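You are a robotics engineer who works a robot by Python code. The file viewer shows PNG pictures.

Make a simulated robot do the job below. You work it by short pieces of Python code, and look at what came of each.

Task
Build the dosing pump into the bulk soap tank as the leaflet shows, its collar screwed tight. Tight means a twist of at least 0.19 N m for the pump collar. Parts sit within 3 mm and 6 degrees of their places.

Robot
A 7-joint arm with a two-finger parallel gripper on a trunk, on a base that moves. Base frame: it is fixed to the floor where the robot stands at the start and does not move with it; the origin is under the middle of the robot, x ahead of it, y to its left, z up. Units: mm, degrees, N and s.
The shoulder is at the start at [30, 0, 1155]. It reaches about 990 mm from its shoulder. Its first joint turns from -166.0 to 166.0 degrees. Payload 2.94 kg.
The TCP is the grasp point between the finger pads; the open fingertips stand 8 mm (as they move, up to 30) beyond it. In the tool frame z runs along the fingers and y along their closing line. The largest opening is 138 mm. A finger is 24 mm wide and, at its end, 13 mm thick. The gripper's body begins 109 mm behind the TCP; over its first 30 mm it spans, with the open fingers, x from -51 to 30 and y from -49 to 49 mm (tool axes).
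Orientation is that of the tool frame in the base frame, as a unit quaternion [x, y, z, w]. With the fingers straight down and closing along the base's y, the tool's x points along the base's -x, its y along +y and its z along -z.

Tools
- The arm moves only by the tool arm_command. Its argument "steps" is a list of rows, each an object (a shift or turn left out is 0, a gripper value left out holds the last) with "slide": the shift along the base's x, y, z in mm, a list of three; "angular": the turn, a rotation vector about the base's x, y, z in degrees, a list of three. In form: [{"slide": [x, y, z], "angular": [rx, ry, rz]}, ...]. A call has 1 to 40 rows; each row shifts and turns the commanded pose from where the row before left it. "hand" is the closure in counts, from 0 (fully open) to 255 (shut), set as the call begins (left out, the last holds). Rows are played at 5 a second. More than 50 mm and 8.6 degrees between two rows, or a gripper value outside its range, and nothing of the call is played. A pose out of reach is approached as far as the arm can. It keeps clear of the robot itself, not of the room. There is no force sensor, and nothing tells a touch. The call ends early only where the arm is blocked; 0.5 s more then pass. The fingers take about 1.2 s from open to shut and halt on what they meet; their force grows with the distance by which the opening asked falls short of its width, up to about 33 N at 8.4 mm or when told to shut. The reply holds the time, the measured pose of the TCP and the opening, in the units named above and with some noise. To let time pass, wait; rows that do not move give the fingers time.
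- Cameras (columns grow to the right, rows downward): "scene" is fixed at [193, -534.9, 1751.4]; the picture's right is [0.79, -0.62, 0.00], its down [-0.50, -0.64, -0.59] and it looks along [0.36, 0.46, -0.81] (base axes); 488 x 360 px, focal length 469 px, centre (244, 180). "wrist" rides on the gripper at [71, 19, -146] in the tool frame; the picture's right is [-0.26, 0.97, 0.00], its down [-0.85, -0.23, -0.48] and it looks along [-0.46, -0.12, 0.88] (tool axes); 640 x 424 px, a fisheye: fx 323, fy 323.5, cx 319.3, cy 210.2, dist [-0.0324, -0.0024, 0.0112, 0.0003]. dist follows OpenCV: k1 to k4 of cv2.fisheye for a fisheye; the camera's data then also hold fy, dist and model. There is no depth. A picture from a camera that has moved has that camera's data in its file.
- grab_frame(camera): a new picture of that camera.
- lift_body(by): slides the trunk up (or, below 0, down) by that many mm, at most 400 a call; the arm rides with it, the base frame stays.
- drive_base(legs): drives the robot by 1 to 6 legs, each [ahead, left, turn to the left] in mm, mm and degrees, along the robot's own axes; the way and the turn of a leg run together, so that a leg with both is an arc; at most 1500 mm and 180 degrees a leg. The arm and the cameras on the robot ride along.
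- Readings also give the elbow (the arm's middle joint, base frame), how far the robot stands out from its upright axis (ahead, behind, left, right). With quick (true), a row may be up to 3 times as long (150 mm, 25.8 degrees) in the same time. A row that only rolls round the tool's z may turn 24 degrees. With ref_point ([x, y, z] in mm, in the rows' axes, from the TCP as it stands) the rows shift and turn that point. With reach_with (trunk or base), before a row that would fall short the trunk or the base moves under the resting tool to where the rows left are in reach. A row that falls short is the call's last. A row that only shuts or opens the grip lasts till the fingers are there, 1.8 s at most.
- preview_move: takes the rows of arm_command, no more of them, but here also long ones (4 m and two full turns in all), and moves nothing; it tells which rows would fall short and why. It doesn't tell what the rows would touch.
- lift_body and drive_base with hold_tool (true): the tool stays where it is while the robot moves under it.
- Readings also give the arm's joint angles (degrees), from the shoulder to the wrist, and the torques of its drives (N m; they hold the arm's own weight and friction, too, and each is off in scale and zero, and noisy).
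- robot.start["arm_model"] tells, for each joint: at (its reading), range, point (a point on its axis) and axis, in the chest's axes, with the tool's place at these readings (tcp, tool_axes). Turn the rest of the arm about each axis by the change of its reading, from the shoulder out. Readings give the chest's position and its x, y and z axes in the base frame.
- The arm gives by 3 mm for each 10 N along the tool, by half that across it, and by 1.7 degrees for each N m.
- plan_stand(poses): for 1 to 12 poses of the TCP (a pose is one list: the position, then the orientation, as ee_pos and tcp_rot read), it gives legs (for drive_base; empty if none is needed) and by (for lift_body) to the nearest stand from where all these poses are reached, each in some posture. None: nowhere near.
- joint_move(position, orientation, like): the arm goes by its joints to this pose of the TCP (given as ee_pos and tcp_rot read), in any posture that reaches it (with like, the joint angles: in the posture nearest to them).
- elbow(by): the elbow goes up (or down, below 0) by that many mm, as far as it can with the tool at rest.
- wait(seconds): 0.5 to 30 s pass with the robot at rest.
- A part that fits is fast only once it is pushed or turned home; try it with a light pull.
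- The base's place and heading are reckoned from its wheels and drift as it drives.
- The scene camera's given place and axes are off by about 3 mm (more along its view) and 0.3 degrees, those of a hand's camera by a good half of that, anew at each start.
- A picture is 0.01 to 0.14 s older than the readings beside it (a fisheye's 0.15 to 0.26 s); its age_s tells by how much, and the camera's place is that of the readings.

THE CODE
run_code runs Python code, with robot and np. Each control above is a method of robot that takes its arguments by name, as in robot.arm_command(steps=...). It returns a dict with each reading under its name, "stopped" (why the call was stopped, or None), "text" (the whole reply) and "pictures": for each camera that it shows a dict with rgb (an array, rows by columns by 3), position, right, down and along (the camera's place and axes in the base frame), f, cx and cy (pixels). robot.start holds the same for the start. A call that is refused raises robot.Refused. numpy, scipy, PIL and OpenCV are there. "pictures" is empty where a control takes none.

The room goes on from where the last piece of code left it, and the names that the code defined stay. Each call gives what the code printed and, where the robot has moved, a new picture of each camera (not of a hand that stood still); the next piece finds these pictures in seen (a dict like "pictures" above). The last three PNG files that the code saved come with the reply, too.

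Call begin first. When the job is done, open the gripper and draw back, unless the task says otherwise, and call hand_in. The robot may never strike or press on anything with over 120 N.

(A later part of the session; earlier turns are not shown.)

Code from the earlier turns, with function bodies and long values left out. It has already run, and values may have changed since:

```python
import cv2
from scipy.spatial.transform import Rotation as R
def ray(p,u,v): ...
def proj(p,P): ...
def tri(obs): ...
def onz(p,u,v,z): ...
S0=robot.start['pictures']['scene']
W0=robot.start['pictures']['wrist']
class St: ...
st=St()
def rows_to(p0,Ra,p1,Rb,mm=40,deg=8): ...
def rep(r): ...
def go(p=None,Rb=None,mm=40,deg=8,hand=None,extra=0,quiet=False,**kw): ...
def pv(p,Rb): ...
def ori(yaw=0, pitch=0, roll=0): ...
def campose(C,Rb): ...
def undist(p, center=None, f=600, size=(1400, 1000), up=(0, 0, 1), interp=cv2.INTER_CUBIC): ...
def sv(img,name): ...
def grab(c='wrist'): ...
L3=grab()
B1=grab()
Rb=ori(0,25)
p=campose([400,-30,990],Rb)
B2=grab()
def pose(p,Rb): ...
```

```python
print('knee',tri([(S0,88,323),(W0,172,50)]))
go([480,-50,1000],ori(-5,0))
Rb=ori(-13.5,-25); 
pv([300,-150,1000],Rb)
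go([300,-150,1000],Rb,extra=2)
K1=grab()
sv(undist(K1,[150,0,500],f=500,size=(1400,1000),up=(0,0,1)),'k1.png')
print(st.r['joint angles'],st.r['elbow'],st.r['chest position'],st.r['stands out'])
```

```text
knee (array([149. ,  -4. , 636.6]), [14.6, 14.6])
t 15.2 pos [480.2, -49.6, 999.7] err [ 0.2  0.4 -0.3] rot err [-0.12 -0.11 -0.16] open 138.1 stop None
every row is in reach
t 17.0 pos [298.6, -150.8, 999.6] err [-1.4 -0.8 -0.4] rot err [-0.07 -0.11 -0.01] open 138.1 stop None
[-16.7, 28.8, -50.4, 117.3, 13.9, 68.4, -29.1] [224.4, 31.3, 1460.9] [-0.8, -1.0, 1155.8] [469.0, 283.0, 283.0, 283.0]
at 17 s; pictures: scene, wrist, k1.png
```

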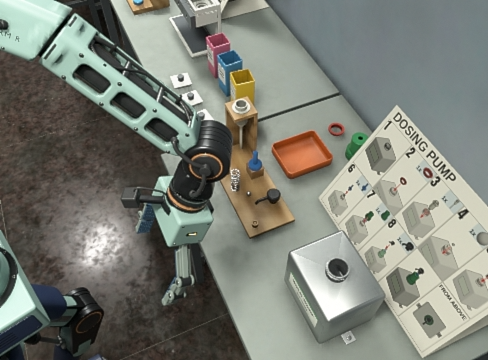

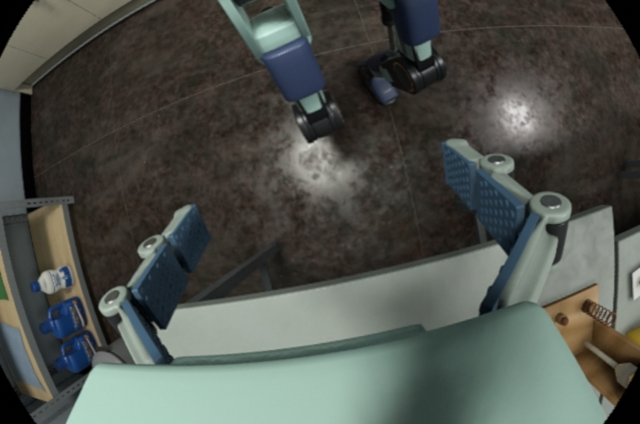

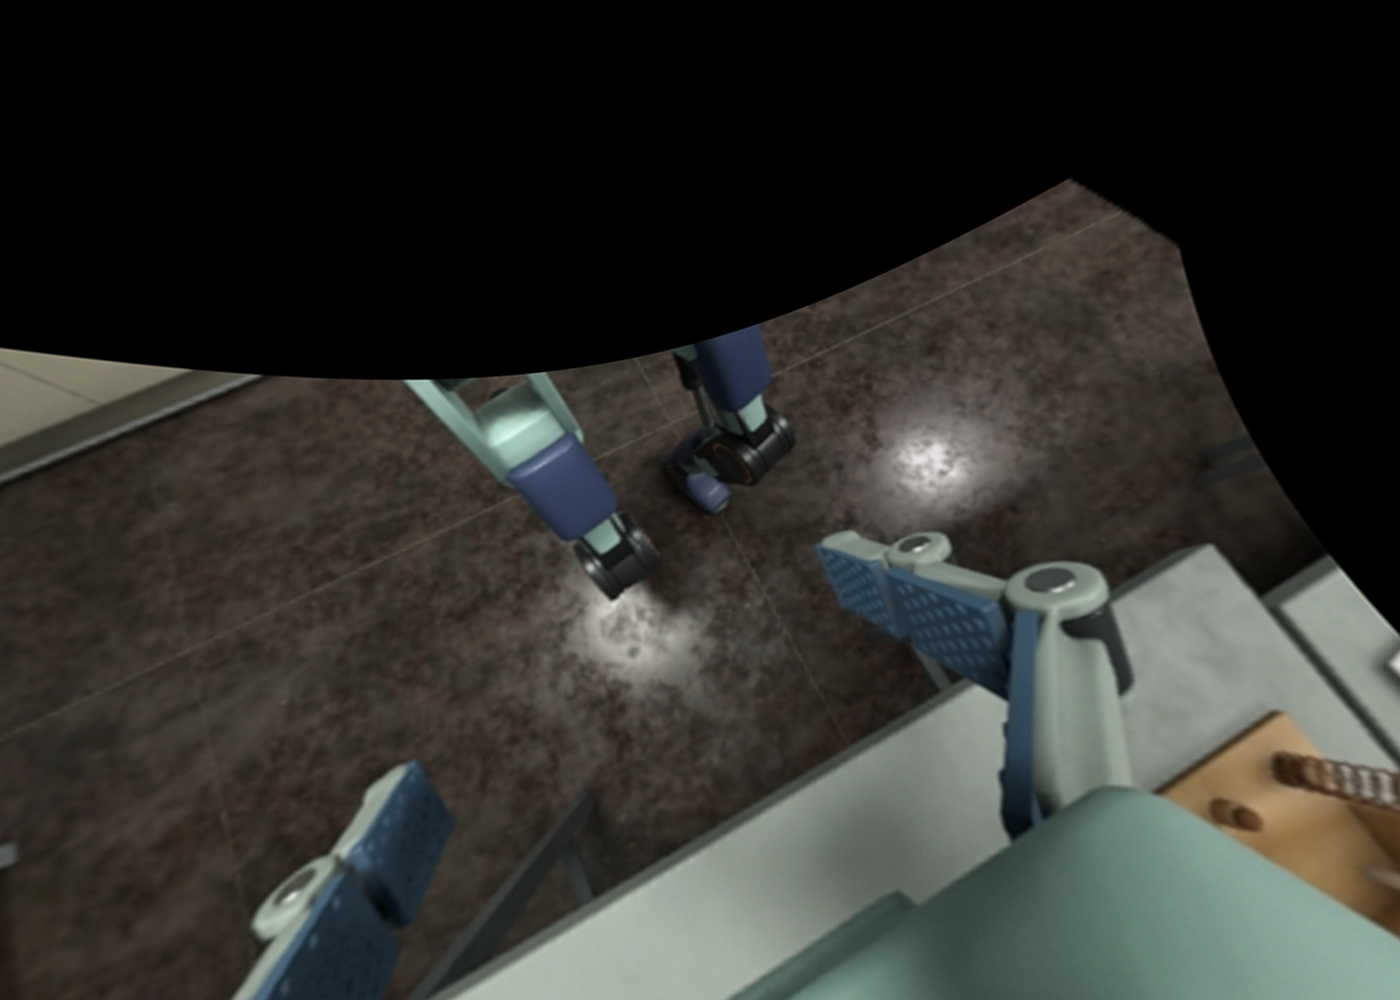

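```python
go([400,-100,1100],ori(0,0))
r=robot.drive_base(legs=[[148,66,0],[0,0,-13.5]])
print(r['text'])
st.p=np.array(r['ee_pos']);st.R=R.from_quat(r['tcp_rot'])
for i in range(8):
    r=robot.wait(seconds=0.5); print(r['ee_pos'],r['tcp_rot'],r['chest position'],r['robot x, y, heading'],r['joint angles'],r['joint torques'])
```

```text
t 18.3 pos [401.7, -99.4, 1098.0] err [ 1.7  0.6 -2. ] rot err [-0.23  0.11  0.11] open 138.1 stop None
clock: 20.7
ee_pos: [513.4, -125.5, 1097.4]
tcp_rot: [0.116, 0.993, 0.0, 0.0]
opening: 138.1
joint angles: [-31.7, 6.9, -49.8, 114.8, 6.0, 61.0, -20.8]
joint torques: [-0.6, -7.9, -1.27, -6.41, -0.12, -0.01, -0.06]
elbow: [243.9, 52.7, 1507.0]
trunk travel left (down, up): [-376.0, 78.0]
robot x, y, heading: [147.1, 61.7, -13.4]
stands out: [452.0, 283.0, 283.0, 283.0]
chest position: [146.5, 64.1, 1154.3]
chest axes: [[0.973, -0.2308, -0.0001], [0.2308, 0.973, 0.0], [0.0001, 0.0, 1.0]]
[513.3, -125.6, 1097.4] [0.117, 0.993, 0.0, 0.0] [146.4, 64.1, 1154.3] [147.1, 61.7, -13.5] [-31.7, 6.9, -49.8, 114.8, 6.0, 61.0, -20.8] [0.08, -8.4, -1.32, -7.09, 0.02, 0.01, -0.1]
[513.2, -125.6, 1097.4] [0.117, 0.993, 0.0, 0.0] [146.4, 64.1, 1154.3] [147.1, 61.7, -13.5] [-31.7, 6.9, -49.8, 114.8, 6.0, 61.0, -20.8] [-0.18, -8.21, -1.4, -6.77, 0.05, 0.04, -0.11]
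[513.2, -125.6, 1097.4] [0.117, 0.993, 0.0, 0.0] [146.4, 64.1, 1154.3] [147.1, 61.7, -13.5] [-31.7, 6.9, -49.8, 114.8, 6.0, 61.0, -20.8] [-0.22, -8.25, -1.69, -6.36, -0.02, 0.03, -0.11]
[513.2, -125.6, 1097.4] [0.117, 0.993, 0.0, 0.0] [146.4, 64.1, 1154.3] [147.1, 61.7, -13.5] [-31.7, 6.9, -49.8, 114.8, 6.0, 61.0, -20.8] [-0.21, -8.22, -1.48, -7.09, -0.02, 0.0, -0.05]
[513.2, -125.7, 1097.4] [0.117, 0.993, 0.0, 0.0] [146.4, 64.1, 1154.3] [147.1, 61.7, -13.5] [-31.7, 6.9, -49.8, 114.8, 6.0, 61.0, -20.8] [-0.1, -7.97, -1.64, -6.9, -0.06, -0.01, -0.11]
[513.2, -125.7, 1097.5] [0.117, 0.993, 0.0, 0.0] [146.4, 64.1, 1154.3] [147.1, 61.7, -13.5] [-31.7, 6.9, -49.8, 114.8, 6.0, 61.0, -20.8] [0.0, -8.16, -0.9, -6.69, -0.02, 0.0, -0.11]
[513.2, -125.7, 1097.4] [0.117, 0.993, 0.0, 0.0] [146.4, 64.1, 1154.3] [147.1, 61.7, -13.5] [-31.7, 6.9, -49.8, 114.8, 6.0, 61.0, -20.8] [-0.18, -8.23, -1.12, -6.43, 0.03, -0.05, -0.09]
[513.2, -125.6, 1097.4] [0.117, 0.993, 0.0, 0.0] [146.4, 64.1, 1154.3] [147.1, 61.7, -13.5] [-31.7, 6.9, -49.8, 114.8, 6.0, 61.0, -20.8] [0.04, -7.75, -1.71, -6.98, -0.03, 0.0, -0.12]
at 25 s; pictures: scene, wrist
```

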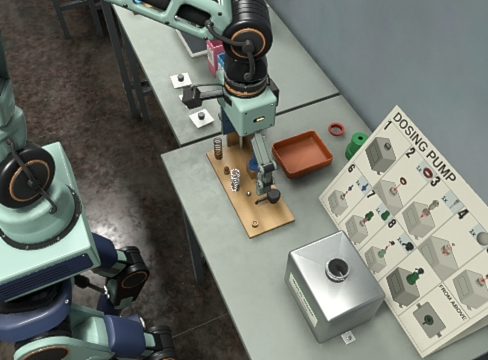

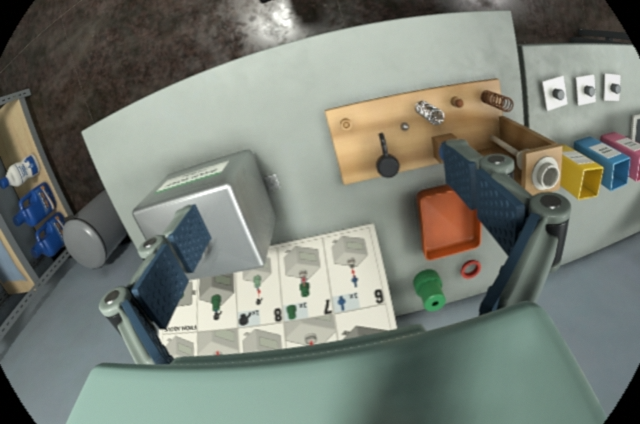

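```python
Y0=-13.5
def meas(): return np.array(st.r['ee_pos']),R.from_quat(st.r['tcp_rot'])
def mv(p=None,Rb=None,mm=40,deg=8,hand=None,fine=2,tol=0.35,quiet=False,**kw):
    """move so that the MEASURED pose becomes p,Rb (free air)"""
    p=st.p.copy() if p is None else np.asarray(p,float); Rb=st.R if Rb is None else Rb
    r=go(p,Rb,mm,deg,hand,extra=1,quiet=True,**kw)
    for i in range(fine):
        if r['stopped']: break
        pm,Rm=meas(); e=p-pm; er=(Rb*Rm.inv()).as_rotvec(degrees=True)
        if np.linalg.norm(e)<tol and np.linalg.norm(er)<0.25: break
        if np.linalg.norm(e)>8: print('big err',e); break
        r=robot.arm_command(steps=[{'slide':e.tolist(),'angular':(er*(np.linalg.norm(er)>0.2)).tolist()},{'slide':[0,0,0]}]); st.r=r
    if not quiet: rep(r)
    return r
st.r=r
views={}
def snap(name):
    robot.wait(seconds=0.5)
    r=robot.grab_frame(camera='wrist'); p=dict(r['pictures']['wrist'])
    if 'ee_pos' in r: p['ee']=np.array(r['ee_pos']); p['q']=r['tcp_rot']
    else: p['ee']=np.array(st.r['ee_pos']); p['q']=st.r['tcp_rot']
    views[name]=p; return p
NECK=np.array([573,-339,930.])
mv([573,-339,1020],ori(Y0))
print(st.r['joint angles'])
p=snap('n0'); print(p['ee'],p['position'],R.from_quat(p['q']).inv().apply(p['position']-p['ee']))
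sv(undist(p,NECK,f=2000,size=(1200,900),up=(1,0,0)),'n0.png')
```

```text
t 27.6 pos [573.6, -341.4, 1019.4] err [ 0.6 -2.4 -0.6] rot err [0.13 0.1  0.06] open 138.1 stop None
[5.3, 42.2, -41.5, 82.5, 29.1, 66.4, -51.1]
[ 573.6 -341.4 1019.4] [ 508.1 -305.7 1164.3] [  72.32531458   19.75241043 -144.70535979]
at 28 s; pictures: scene, wrist, n0.png
```

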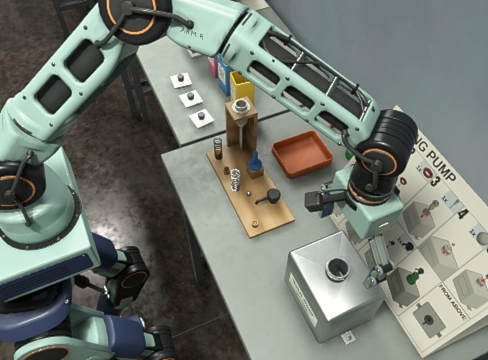

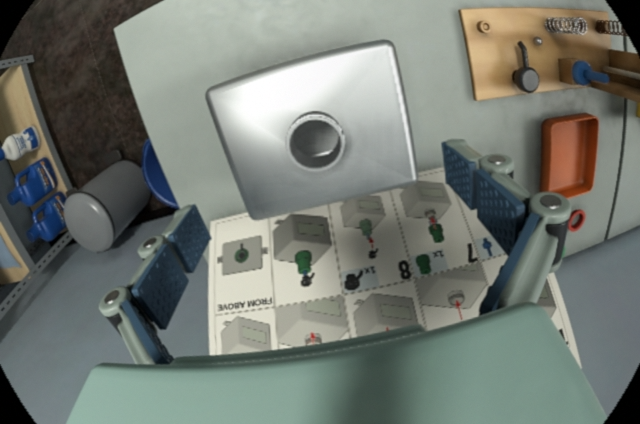

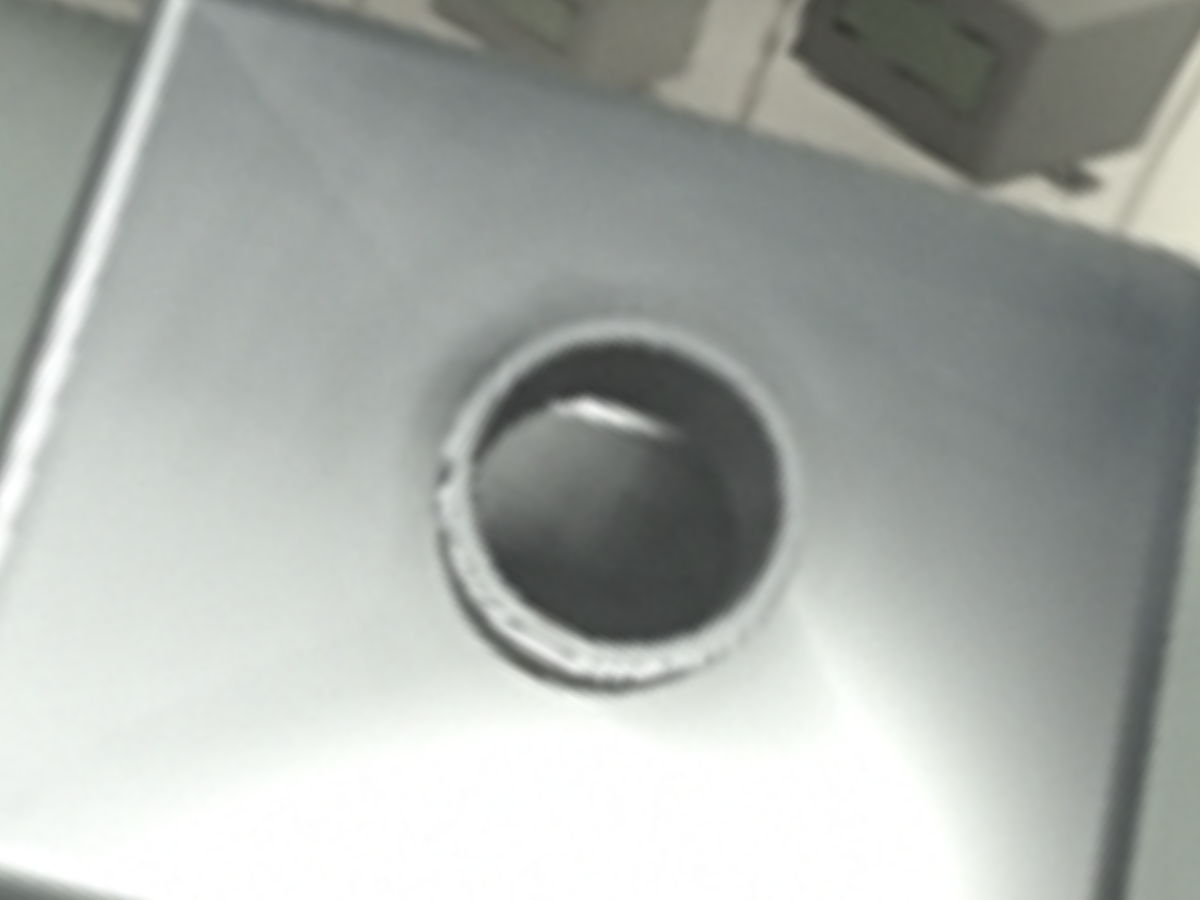

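```python
def step(d=(0,0,0),a=(0,0,0),n=1,z=1,hand=None,show=True):
    kw={} if hand is None else {'hand':int(hand)}
    r=robot.arm_command(steps=[{'slide':list(map(float,d)),'angular':list(map(float,a))}]*n+[{'slide':[0,0,0]}]*z,**kw); st.r=r
    if show: print(r['clock'],r['ee_pos'],r['chest position'],r['tcp_rot'],r['opening'],r['stopped'])
    return r
step();step()
step((0,2,0));step();step((0,2,0));step((0,-1,0));step((0,-1,0));step((1,0,0));step((1,0,0));step((0,0,1));step((0,0,1));step((0,0,-1))
print(st.r['text'])
```

```text
28.5 [573.8, -341.1, 1019.5] [146.4, 64.1, 1154.4] [0.116, 0.993, 0.001, -0.001] 138.1 None
29.0 [573.8, -341.1, 1019.5] [146.4, 64.1, 1154.4] [0.116, 0.993, 0.001, -0.001] 138.1 None
29.6 [573.8, -339.0, 1019.6] [146.4, 64.1, 1154.4] [0.116, 0.993, 0.001, -0.001] 138.1 None
30.1 [573.7, -339.0, 1019.6] [146.4, 64.1, 1154.4] [0.116, 0.993, 0.001, -0.001] 138.1 None
30.6 [573.2, -336.8, 1017.9] [146.4, 64.1, 1154.4] [0.116, 0.993, 0.001, -0.001] 138.1 None
31.1 [573.2, -336.9, 1018.0] [146.4, 64.1, 1154.4] [0.116, 0.993, 0.001, -0.001] 138.1 None
31.6 [572.7, -337.2, 1019.6] [146.4, 64.0, 1154.4] [0.117, 0.993, 0.001, -0.001] 138.1 None
32.1 [573.7, -338.3, 1019.4] [146.4, 64.0, 1154.4] [0.117, 0.993, 0.001, -0.001] 138.1 None
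32.6 [575.7, -338.2, 1018.5] [146.4, 64.1, 1154.4] [0.116, 0.993, 0.001, -0.001] 138.1 None
33.2 [576.1, -338.6, 1018.6] [146.4, 64.1, 1154.4] [0.117, 0.993, 0.001, -0.001] 138.1 None
33.6 [575.0, -337.1, 1020.4] [146.3, 64.1, 1154.4] [0.116, 0.993, 0.001, -0.001] 138.1 None
34.1 [575.3, -338.8, 1020.6] [146.4, 64.0, 1154.4] [0.116, 0.993, 0.001, -0.001] 138.1 None
clock: 34.1
ee_pos: [575.3, -338.8, 1020.6]
tcp_rot: [0.116, 0.993, 0.001, -0.001]
opening: 138.1
joint angles: [5.2, 42.2, -41.4, 82.5, 29.0, 66.3, -50.9]
joint torques: [0.46, -18.67, -4.78, -5.5, 0.09, -0.04, -0.16]
elbow: [415.2, -47.5, 1404.9]
joints allow a turn about the tool's z of: [240.0, -170.0]
trunk travel left (down, up): [-376.0, 78.0]
robot x, y, heading: [147.1, 61.7, -13.5]
stands out: [561.0, 283.0, 283.0, 387.0]
chest position: [146.4, 64.0, 1154.4]
chest axes: [[0.9729, -0.2312, 0.0], [0.2312, 0.9729, 0.0001], [0.0, -0.0001, 1.0]]
at 34 s; pictures: scene, wrist
```

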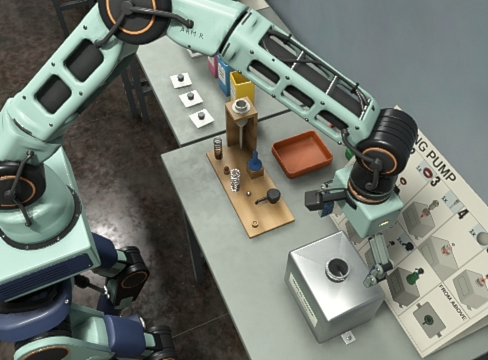

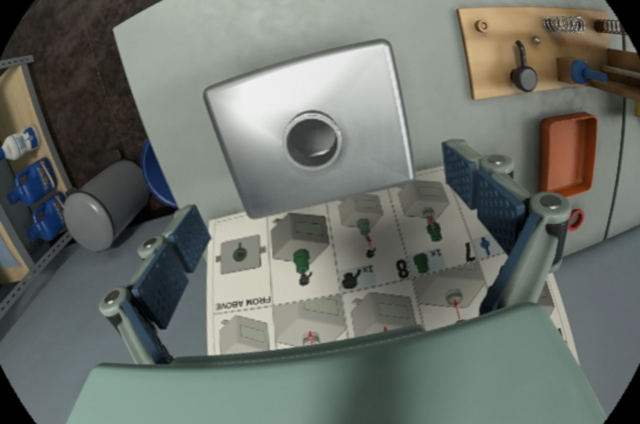

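```python
def gray(p): return cv2.cvtColor(p['rgb'],cv2.COLOR_RGB2GRAY).astype(np.float32)
def shift(a,b,box):
    x0,y0,x1,y1=box
    M=np.array([[1,0,x0],[0,1,y0]],np.float32)
    cc,M=cv2.findTransformECC(gray(a)[y0:y1,x0:x1],gray(b),M,cv2.MOTION_TRANSLATION,(3,100,1e-6),None,3)
    return M[:,2]-[x0,y0]
a=snap('t'); N=np.array([578,-346,930.]); cum=np.zeros(3)
for d in [(0,0,0),(0,1,0),(0,1,0),(0,-1,0),(1,0,0),(-1,0,0),(0,-1,0),(0,0.3,0),(0.3,0,0),(0,0,1),(0,0,-1),(-.3,-.3,0)]:
    step(d,show=False); cum+=d; b=snap('t2')
    s=shift(a,b,(280,105,350,175))
    print(cum,'read',(b['ee']-a['ee']).round(1),'img',s.round(2),'pred read',(proj(b,N)-proj(a,N)).round(2),'pred cmd',(proj(a,N-cum)-proj(a,N)).round(2))
```

```text
[0. 0. 0.] read [ 0.   0.2 -0.1] img [-0.08 -0.01] pred read [0. 0.] pred cmd [0. 0.]
[0. 1. 0.] read [-0.3  1.2 -1.7] img [-1.4  -0.25] pred read [-0.45  0.93] pred cmd [-1.14  0.59]
[0. 2. 0.] read [ 0.5  2.9 -0.7] img [-2.87  0.74] pred read [-4.25  1.1 ] pred cmd [-2.28  1.18]
[0. 1. 0.] read [ 0.4  2.8 -0.7] img [-2.83  0.76] pred read [-4.25  1.14] pred cmd [-1.14  0.59]
[1. 1. 0.] read [-0.1  2.9 -1.4] img [-2.59 -0.38] pred read [-2.1  -1.55] pred cmd [-1.78 -0.49]
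[0. 1. 0.] read [ 0.   3.  -1.3] img [-2.64 -0.42] pred read [-2.1  -1.58] pred cmd [-1.14  0.59]
[0. 0. 0.] read [ 0.6  0.9 -1.7] img [-1.28 -0.26] pred read [-2.04  0.51] pred cmd [0. 0.]
[0.  0.3 0. ] read [ 0.8  1.  -1.8] img [-1.35 -0.29] pred read [-2.04  0.48] pred cmd [-0.34  0.18]
[0.3 0.3 0. ] read [-0.1  1.1 -1.1] img [-2.71 -0.44] pred read [-2.05 -0.32] pred cmd [-0.53 -0.15]
[0.3 0.3 1. ] read [-0.1  1.1 -1. ] img [-2.61 -0.44] pred read [-2.02 -0.28] pred cmd [-0.51 -0.56]
[0.3 0.3 0. ] read [-0.1  1.1 -1. ] img [-2.65 -0.43] pred read [-2.05 -0.28] pred cmd [-0.53 -0.15]
[0. 0. 0.] read [ 1.3 -1.1 -0.4] img [-1.29 -0.28] pred read [-0.91 -0.13] pred cmd [0. 0.]
at 47 s; pictures: scene, wrist
```

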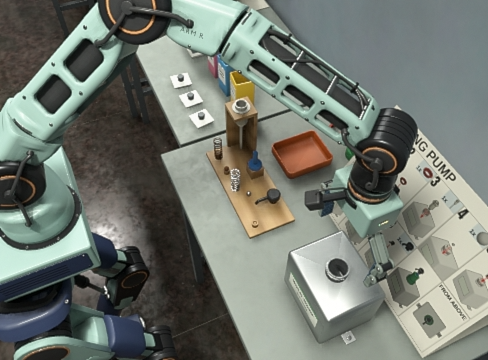

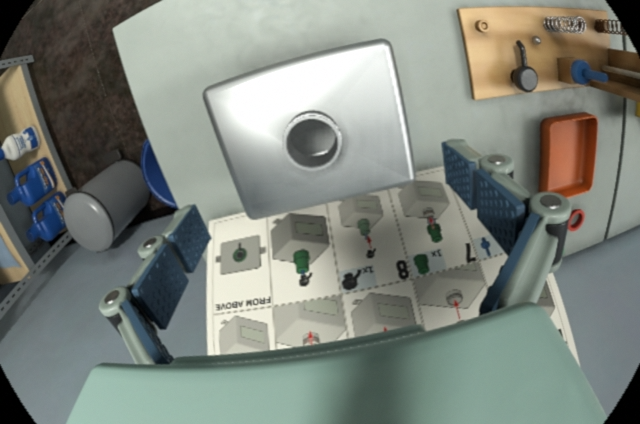

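```python
def mv(p=None,Rb=None,mm=40,deg=8,hand=None,quiet=False,**kw):
    return go(p,Rb,mm,deg,hand,extra=1,quiet=quiet,**kw)
# my bookkeeping of the commanded pose: re-sync by averaging later
st.p=np.array([575.,-339.5,1020]); st.R=ori(Y0)
for i,(dy,z) in enumerate([(0,990),(-45,990),(-90,990),(-135,990),(-180,990),(-90,1040),(0,1040),(45,990),(90,990),(135,990),(60,1030)]):
    Rb=ori(Y0+dy)
    mv([578,-345,z],Rb)
    snap('n%d'%(i+1))
ims=[undist(views['n%d'%i],[578,-345,930],f=1200,size=(360,300),up=(1,0,0))['rgb'] for i in range(12)]
sv(np.vstack([np.hstack(ims[i:i+4]) for i in (0,4,8)]),'n.png')
```

```text
t 47.5 pos [578.2, -344.9, 989.3] err [ 0.2  0.1 -0.7] rot err [-0.14 -0.21  0.17] open 138.1 stop None
t 49.5 pos [577.5, -343.5, 989.7] err [-0.5  1.5 -0.3] rot err [-0.37 -0.19  0.09] open 138.1 stop None
t 51.6 pos [577.5, -343.4, 989.9] err [-0.5  1.6 -0.1] rot err [-0.39  0.13 -0.15] open 138.1 stop None
t 53.7 pos [577.3, -343.3, 989.5] err [-0.7  1.7 -0.5] rot err [-0.2   0.3  -0.18] open 138.1 stop None
t 55.8 pos [577.7, -344.0, 989.9] err [-0.3  1.  -0.1] rot err [-0.07  0.35  0.17] open 138.1 stop None
t 59.1 pos [577.6, -343.3, 1041.4] err [-0.4  1.7  1.4] rot err [-0.32  0.04  0.43] open 138.1 stop None
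t 62.6 pos [577.7, -343.7, 1041.3] err [-0.3  1.3  1.3] rot err [-0.14 -0.21  0.17] open 138.1 stop None
t 64.8 pos [578.1, -344.2, 991.2] err [0.1 0.8 1.2] rot err [ 0.12 -0.44  0.3 ] open 138.1 stop None
t 66.9 pos [577.9, -345.6, 992.1] err [-0.1 -0.6  2.1] rot err [ 0.39 -0.13  0.26] open 138.1 stop None
t 69.1 pos [577.5, -343.5, 991.8] err [-0.5  1.5  1.8] rot err [-0.   -0.    0.09] open 138.1 stop None
t 72.2 pos [578.2, -344.6, 1031.2] err [0.2 0.4 1.2] rot err [ 0.05 -0.11  0.02] open 138.1 stop None
at 73 s; pictures: scene, wrist, n.png
```

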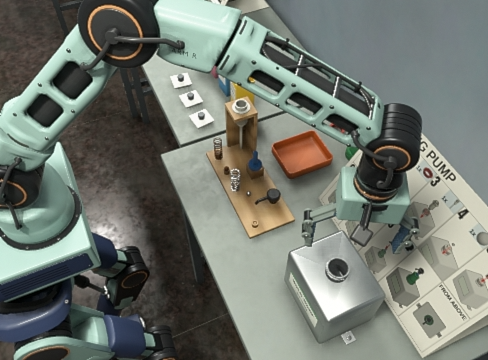

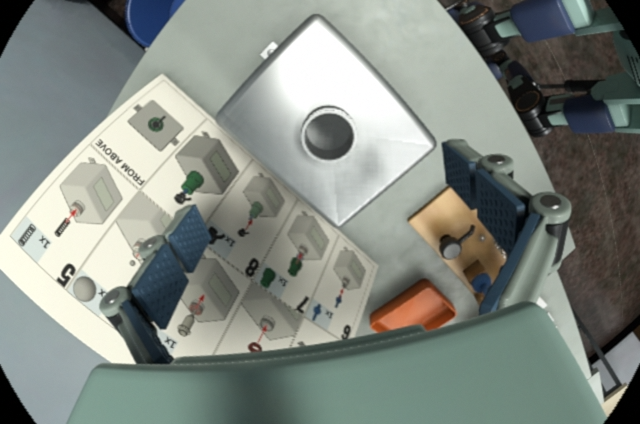

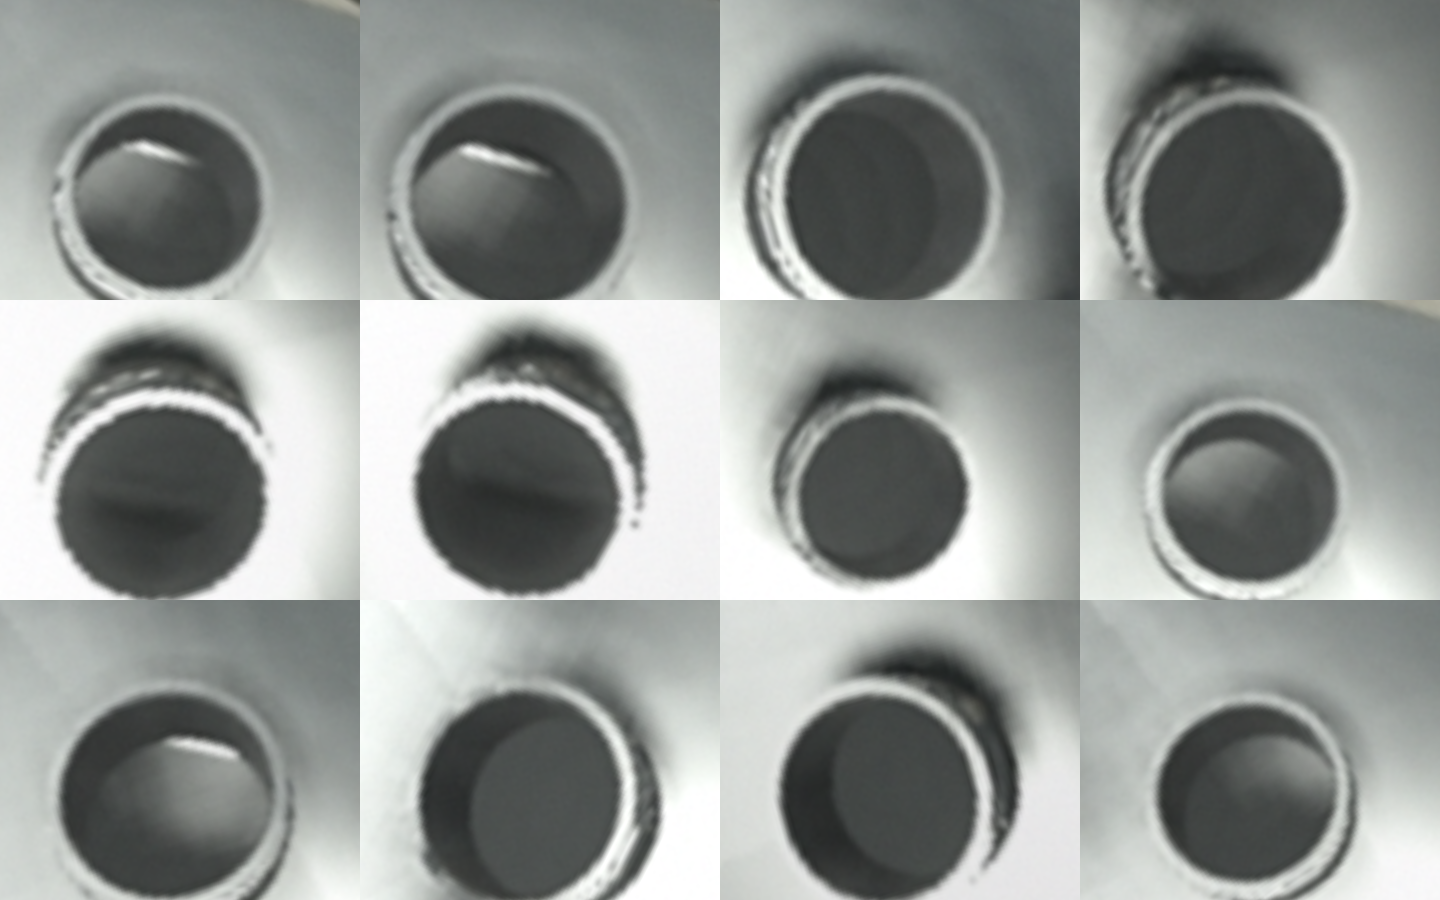

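```python
mv([578,-300,1050],ori(Y0))
mv([620,-60,1030],ori(Y0)); snap('b0')
mv([672,97,1030],ori(Y0)); snap('b1')
mv([672,97,1030],ori(Y0+60)); snap('b2')
mv([672,97,1030],ori(Y0-60)); snap('b3')
mv([620,90,1020],ori(Y0,30)); snap('b4')
ims=[undist(views['b%d'%i],[672,97,930],f=1000,size=(700,600),up=(1,0,0) if i<4 else (0,0,1))['rgb'] for i in range(1,5)]
sv(np.vstack([np.hstack(ims[i:i+2]) for i in (0,2)]),'b.png')
pv([870,-20,900],ori(Y0,20))
pv([935,3,785],ori(Y0,20))
pv([935,3,785],ori(Y0,25))
```

```text
t 74.6 pos [576.3, -297.7, 1050.5] err [-1.7  2.3  0.5] rot err [-0.37 -0.19  0.17] open 138.1 stop None
t 76.6 pos [618.7, -58.0, 1032.2] err [-1.3  2.   2.2] rot err [-0.15 -0.33  0.29] open 138.1 stop None
t 78.6 pos [671.3, 97.3, 1031.4] err [-0.7  0.3  1.4] rot err [-0.25 -0.2   0.29] open 138.1 stop None
t 81.0 pos [671.5, 97.7, 1030.9] err [-0.5  0.7  0.9] rot err [ 0.24 -0.27  0.27] open 138.1 stop None
t 85.1 pos [671.4, 97.9, 1031.2] err [-0.6  0.9  1.2] rot err [-0.23 -0.12 -0.08] open 138.1 stop None
t 87.9 pos [619.0, 91.4, 1021.0] err [-1.   1.4  1. ] rot err [-0.29 -0.08  0.34] open 138.1 stop None
every row is in reach
every row is in reach
every row is in reach
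at 88 s; pictures: scene, wrist, b.png
```

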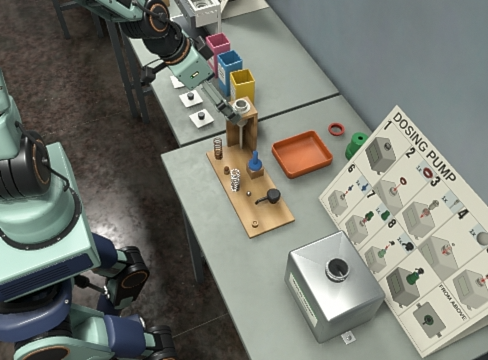

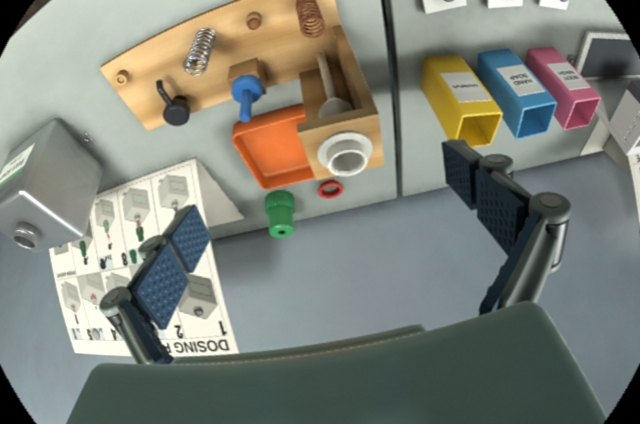

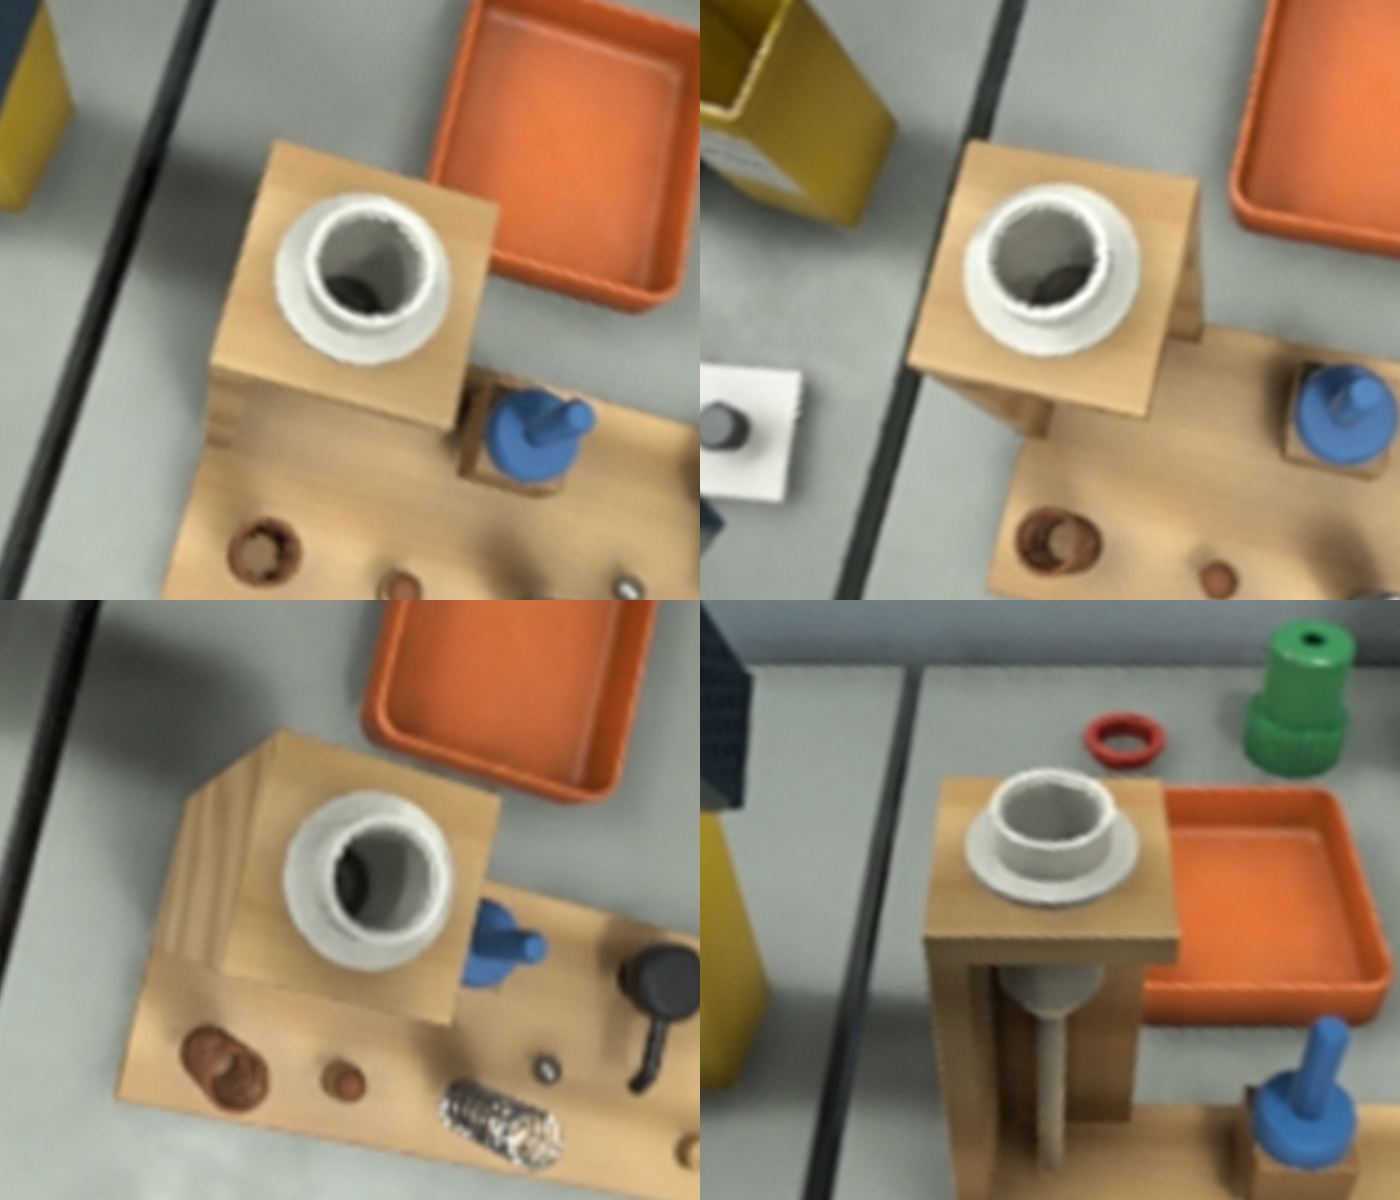

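```python
mv([700,20,1060],ori(Y0,20))
mv([860,0,960],ori(Y0,20)); snap('r0')
mv([900,10,870],ori(Y0,20)); snap('r1')
print(st.r['joint angles'],st.r['elbow'],st.r['chest position'])
ims=[undist(views['r%d'%i],[935,-40,800],f=1300,size=(1200,700),up=(0,0,1))['rgb'] for i in range(2)]
sv(np.vstack(ims),'b.png')
```

```text
t 89.5 pos [698.4, 19.3, 1059.9] err [-1.6 -0.7 -0.1] rot err [0.02 0.05 0.2 ] open 138.1 stop None
t 91.2 pos [860.7, 1.4, 960.8] err [0.7 1.4 0.8] rot err [-0.08  0.06  0.07] open 138.1 stop None
t 92.8 pos [898.0, 11.1, 872.2] err [-2.   1.1  2.2] rot err [0.04 0.05 0.09] open 138.1 stop None
[-23.3, 62.4, -23.2, 65.9, 26.1, 36.3, -3.2] [505.9, 103.7, 1292.9] [147.3, 65.5, 1157.5]
at 93 s; pictures: scene, wrist, b.png
```

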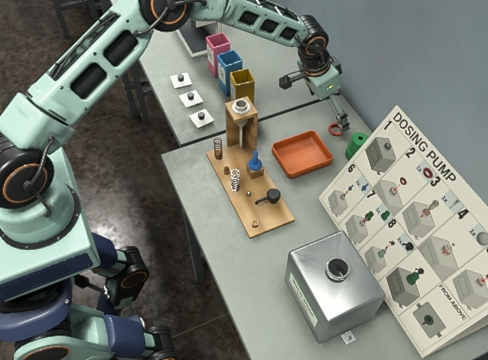

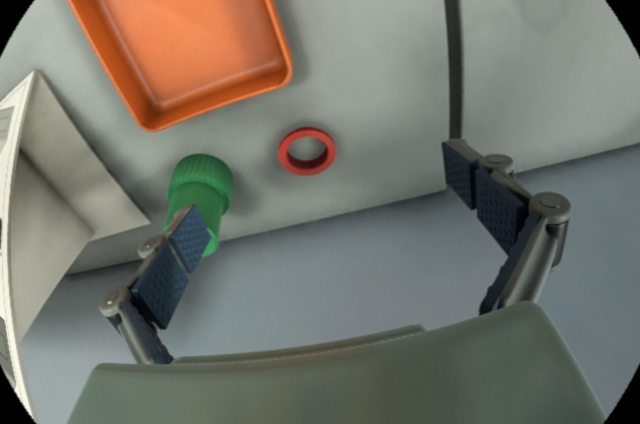

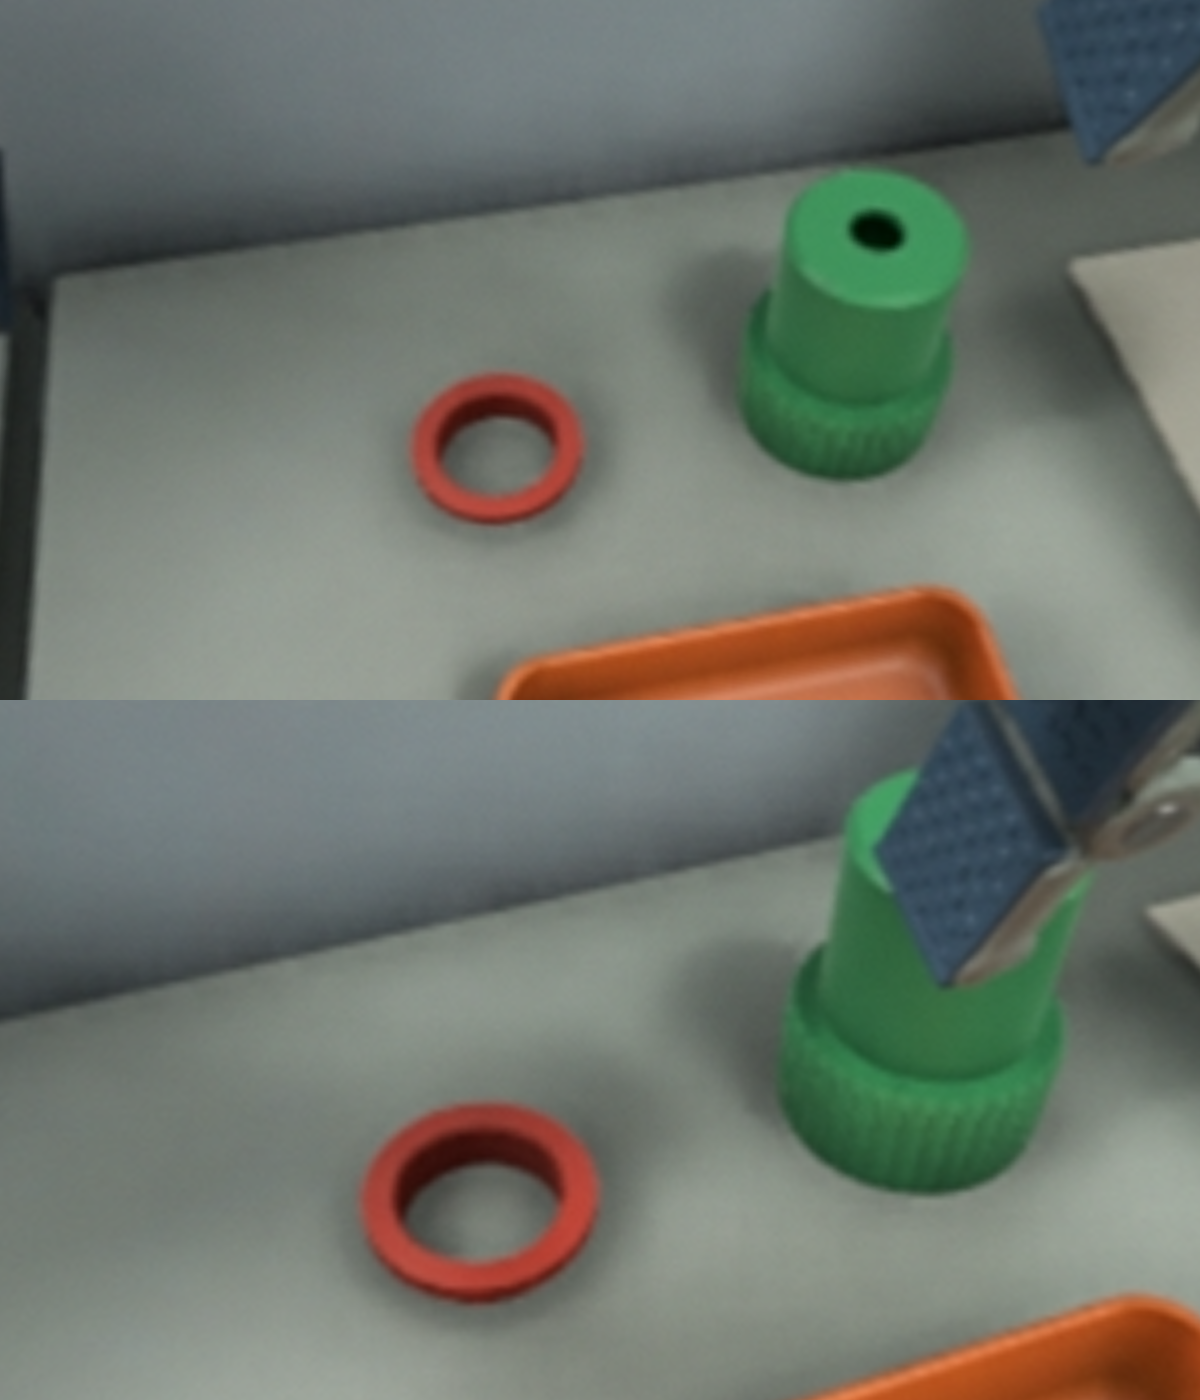

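```python
from scipy.optimize import least_squares
from scipy.sparse import lil_matrix
mask=np.full((424,640),255,np.uint8)
cv2.fillPoly(mask,[np.array([(0,424),(60,424),(90,358),(130,355),(95,300),(135,240),(195,198),(216,240),(195,290),(172,325),(178,350),(420,318),(476,305),(490,250),(438,190),(438,133),(510,150),(545,188),(578,200),(560,280),(550,305),(615,424)])],0)
yy,xx=np.mgrid[:424,:640]; mask[np.hypot(xx-319,yy-210)>340]=0
sift=cv2.SIFT_create(contrastThreshold=0.02)
def feats(p):
    if 'kp' not in p:
        g=cv2.resize(cv2.cvtColor(p['rgb'],cv2.COLOR_RGB2GRAY),None,fx=2,fy=2,interpolation=cv2.INTER_CUBIC)
        k,d=sift.detectAndCompute(g,cv2.resize(mask,None,fx=2,fy=2,interpolation=cv2.INTER_NEAREST))
        sel=[i for i,q in enumerate(k) if q.size<16]
        p['kp']=(np.array([k[i].pt for i in sel])-0.25+0.5)/2-0.5; p['des']=d[sel]
    return p['kp'],p['des']
names=['n%d'%i for i in range(12)]+['b%d'%i for i in range(5)]+['r0','r1']
for n in names: feats(views[n])
print([len(views[n]['kp']) for n in names])
bf=cv2.BFMatcher()
par={}
def find(a):
    while par.setdefault(a,a)!=a: a=par[a]
    return a
for i,a in enumerate(names):
    for j in range(i+1,len(names)):
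        A,B=views[a],views[names[j]]
        for m,n in bf.knnMatch(A['des'],B['des'],k=2):
            if m.distance<0.7*n.distance:
                X,e=tri([(A,*A['kp'][m.queryIdx]),(B,*B['kp'][m.trainIdx])])
                if max(e)<3.5 and 700<X[2]<1100 and 300<X[0]<1100:
                    par[find((i,m.queryIdx))]=find((j,m.trainIdx))
tr={}
for k in list(par): tr.setdefault(find(k),[]).append(k)
tracks=[]
for t in tr.values():
    if len(t)>=3 and len(set(i for i,_ in t))==len(t):
        X,e=tri([(views[names[i]],*views[names[i]]['kp'][k]) for i,k in t])
        if max(e)<5 and 700<X[2]<1100: tracks.append((X,t))
print(len(tracks),np.bincount([i for X,t in tracks for i,k in t]))
```

```text
[1039, 1026, 1016, 855, 807, 808, 968, 1135, 1078, 1328, 929, 1106, 870, 740, 861, 647, 1028, 557, 176]
499 [174 181 149 122  67  49 127 165 179 225 155 250  66  28  75  23  39  20
   3]
at 93 s; pictures: none, as the robot has not moved
```

```python
def camR(p): return np.stack([p['right'],p['down'],p['along']],1)
def adj(p,ext,dv=None):
    """camera corrected by mount error ext (camera axes: shift, rotvec deg) and pose error dv (base axes, about the TCP)"""
    M=camR(p); o=np.array(p['position'])+M@ext[:3]; M=M@R.from_rotvec(ext[3:6],degrees=True).as_matrix()
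    q=dict(p)
    if dv is not None:
        D=R.from_rotvec(dv[3:],degrees=True).as_matrix(); o=p['ee']+dv[:3]+D@(o-p['ee']); M=D@M
        q['ee']=p['ee']+dv[:3]; q['q']=(R.from_rotvec(dv[3:],degrees=True)*R.from_quat(p['q'])).as_quat()
    q.update(position=o,right=M[:,0],down=M[:,1],along=M[:,2]); return q
nv=len(names);npt=len(tracks)
obs=[[] for _ in names]
for k,(X,t) in enumerate(tracks):
    for i,f in t: obs[i].append((k,*views[names[i]]['kp'][f]))
obs=[np.array(o) for o in obs]
def res(x):
    ext=x[:6];dv=x[6:6+6*nv].reshape(nv,6);P=x[6+6*nv:].reshape(-1,3);out=[]
    for i,n in enumerate(names):
        out.append(((proj(adj(views[n],ext,dv[i]),P[obs[i][:,0].astype(int)])-obs[i][:,1:])/0.3).ravel())
    out.append((dv/np.array([.7,.7,.7,.15,.15,.15])).ravel()); out.append(ext/np.array([2,2,2,.2,.2,.2]))
    return np.concatenate(out)
x0=np.concatenate([np.zeros(6+6*nv),np.array([X for X,t in tracks]).ravel()])
m=len(res(x0)); J=lil_matrix((m,len(x0)),dtype=int); r_=0
for i in range(nv):
    for k in obs[i][:,0].astype(int):
        J[r_:r_+2,:6]=1;J[r_:r_+2,6+6*i:12+6*i]=1;J[r_:r_+2,6+6*nv+3*k:9+6*nv+3*k]=1;r_+=2
nobs=r_
for j in range(6*nv): J[r_+j,6+j]=1
for j in range(6): J[r_+6*nv+j,j]=1
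from scipy.optimize._numdiff import approx_derivative,group_columns
import scipy.sparse as sp, scipy.sparse.linalg as spl
grp=group_columns(J); x=x0.copy()
for it in range(15):
    r0=res(x); Jm=approx_derivative(res,x,method='2-point',abs_step=1e-4,sparsity=(J,grp))
    w=np.ones(m); e=np.hypot(r0[:nobs:2],r0[1:nobs:2]); w[:nobs]=np.repeat(1/(1+(e/(2 if it>3 else 8))**2),2)
    H=Jm.T@sp.diags(w)@Jm+1e-6*sp.eye(len(x)); x=x-spl.spsolve(H.tocsc(),Jm.T@(w*r0))
print('median px',np.median(e)*0.3,'ext',x[:6].round(2)); 
Hi=np.linalg.inv(H.toarray()); print('sd',np.sqrt(np.diag(Hi)[:6]).round(2))
print(x[6:6+6*nv].reshape(nv,6).round(2))
EXT=x[:6].copy(); DV=x[6:6+6*nv].reshape(nv,6); MAP=x[6+6*nv:].reshape(-1,3)
V={n:adj(views[n],EXT,DV[i]) for i,n in enumerate(names)}
for n in ['n0','n3','b4']:
    p=adj(views[n],EXT); Ri=R.from_quat(p['q']).inv(); print(Ri.apply(p['position']-p['ee']).round(2),Ri.apply(views[n]['position']-p['ee']).round(2),Ri.apply(p['along']).round(4))
```

```text
median px 0.19611297983532 ext [ 0.88  1.73 -1.16 -0.02 -0.02 -0.1 ]
sd [0.25 0.7  1.14 0.04 0.05 0.06]
[[ 0.95  0.01  0.35  0.13  0.07 -0.06]
 [ 0.62 -1.06  0.93  0.07  0.05  0.03]
 [-1.29 -0.18 -0.68  0.02  0.03 -0.  ]
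 [ 0.18  0.39 -0.2   0.01 -0.05  0.03]
 [ 0.1   0.4  -1.02  0.01  0.05 -0.01]
 [ 0.06 -0.1   0.52 -0.03  0.05 -0.04]
 [-0.    0.22  0.03 -0.06 -0.14  0.09]
 [ 1.33  0.37 -0.73  0.09  0.02  0.04]
 [-0.86  0.72  0.01  0.01 -0.13 -0.01]
 [-0.71 -0.73  0.3  -0.01 -0.08  0.04]
 [ 0.12 -0.34  0.38 -0.08  0.05  0.03]
 [ 0.09  0.35  0.08 -0.05 -0.03 -0.06]
 [ 0.11 -0.1  -0.34  0.04 -0.02 -0.05]
 [ 1.12  0.07  1.04 -0.04 -0.11  0.03]
 [-0.56  0.44  0.38 -0.06 -0.23  0.  ]
 [-0.72  0.17  0.21  0.06  0.01 -0.06]
 [ 0.03  0.11 -0.11 -0.13  0.06 -0.05]
 [-0.16 -0.68 -0.76 -0.06  0.06  0.05]
 [-0.4  -0.06 -0.39  0.02  0.04 -0.05]]
[  71.17   20.35 -146.55] [  72.33   19.75 -144.71] [-0.4616 -0.1265  0.878 ]
[  68.3    20.03 -146.96] [  69.45   19.44 -145.11] [-0.4602 -0.1235  0.8792]
[  68.75   19.66 -145.93] [  69.91   19.06 -144.09] [-0.4588 -0.1262  0.8795]
at 93 s; pictures: none, as the robot has not moved
```

```python
r=robot.grab_frame(camera='wrist'); print(r.keys())
for n in names:
    p=views[n]; Ri=R.from_quat(p['q']).inv(); print(n,Ri.apply(p['position']-p['ee']).round(2),Ri.apply(p['along']).round(4),Ri.apply(p['right']).round(4), (camR(p).T@(p['ee']-p['position'])).round(2))
```

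```text
dict_keys(['stopped', 'text', 'taken', 'pictures'])
n0 [  72.33   19.75 -144.71] [-0.4614 -0.1262  0.8782] [-0.2599  0.9656  0.0022] [ 4.0000e-02 -3.3700e+00  1.6294e+02]
n1 [  71.36   20.76 -144.93] [-0.459  -0.1272  0.8793] [-0.2638  0.9646  0.0019] [ -0.92  -3.69 162.84]
n2 [  68.91   19.22 -146.01] [-0.4589 -0.1222  0.8801] [-2.571e-01  9.665e-01  1.000e-04] [ -0.85  -6.37 162.47]
n3 [  69.45   19.44 -145.11] [-0.4599 -0.1232  0.8794] [-0.2586  0.966   0.    ] [ -0.81  -5.68 161.95]
n4 [  70.67   20.9  -146.14] [-0.461  -0.1235  0.8788] [-2.573e-01  9.664e-01  7.000e-04] [ -1.91  -5.01 163.59]
n5 [  72.02   20.74 -144.86] [-0.4611 -0.1258  0.8784] [-0.2582  0.9661  0.003 ] [ -1.02  -3.41 163.07]
n6 [  69.83   20.44 -143.68] [-0.46   -0.1266  0.8788] [-0.2653  0.9642  0.    ] [ -1.18  -4.6  160.98]
n7 [  71.04   17.65 -145.03] [-0.4593 -0.125   0.8794] [-0.2643  0.9645 -0.001 ] [  1.62  -4.67 162.37]
n8 [  70.08   18.06 -145.88] [-0.4562 -0.1267  0.8807] [-0.2653  0.9642  0.0013] [  1.38  -5.33 162.74]
n9 [  70.09   18.83 -144.12] [-0.4587 -0.1248  0.8798] [-2.632e-01  9.647e-01 -4.000e-04] [  0.23  -4.68 161.3 ]
n10 [  72.24   20.36 -145.2 ] [-0.46   -0.1269  0.8789] [-0.2634  0.9647  0.0014] [ -0.41  -3.32 163.43]
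n11 [  71.89   18.42 -144.95] [-0.4601 -0.1214  0.8795] [-0.2596  0.9657 -0.0025] [  0.51  -3.72 162.8 ]
b0 [  69.91   19.24 -145.86] [-0.4588 -0.1249  0.8796] [-2.619e-01  9.651e-01  4.000e-04] [ -0.21  -5.57 162.78]
b1 [  72.19   19.59 -142.99] [-0.4597 -0.1232  0.8795] [-0.2625  0.9649 -0.0019] [ -0.23  -2.28 161.36]
b2 [  70.47   18.33 -144.66] [-0.4569 -0.1265  0.8806] [-2.661e-01  9.640e-01  4.000e-04] [  1.14  -4.48 161.89]
b3 [  70.2    20.47 -144.69] [-0.4613 -0.1223  0.8788] [-2.575e-01  9.663e-01 -7.000e-04] [ -1.81  -4.81 162.05]
b4 [  69.91   19.06 -144.09] [-0.4586 -0.1259  0.8797] [-0.2632  0.9648  0.001 ] [ 1.5000e-01 -4.7700e+00  1.6121e+02]
r0 [  71.38   18.39 -147.13] [-0.4615 -0.1227  0.8787] [-0.2624  0.965  -0.0031] [  0.53  -5.49 164.48]
r1 [  71.68   18.11 -144.19] [-0.4605 -0.1237  0.8789] [-2.607e-01  9.654e-01 -8.000e-04] [  1.09  -3.77 161.98]
at 93 s; pictures: none, as the robot has not moved
```

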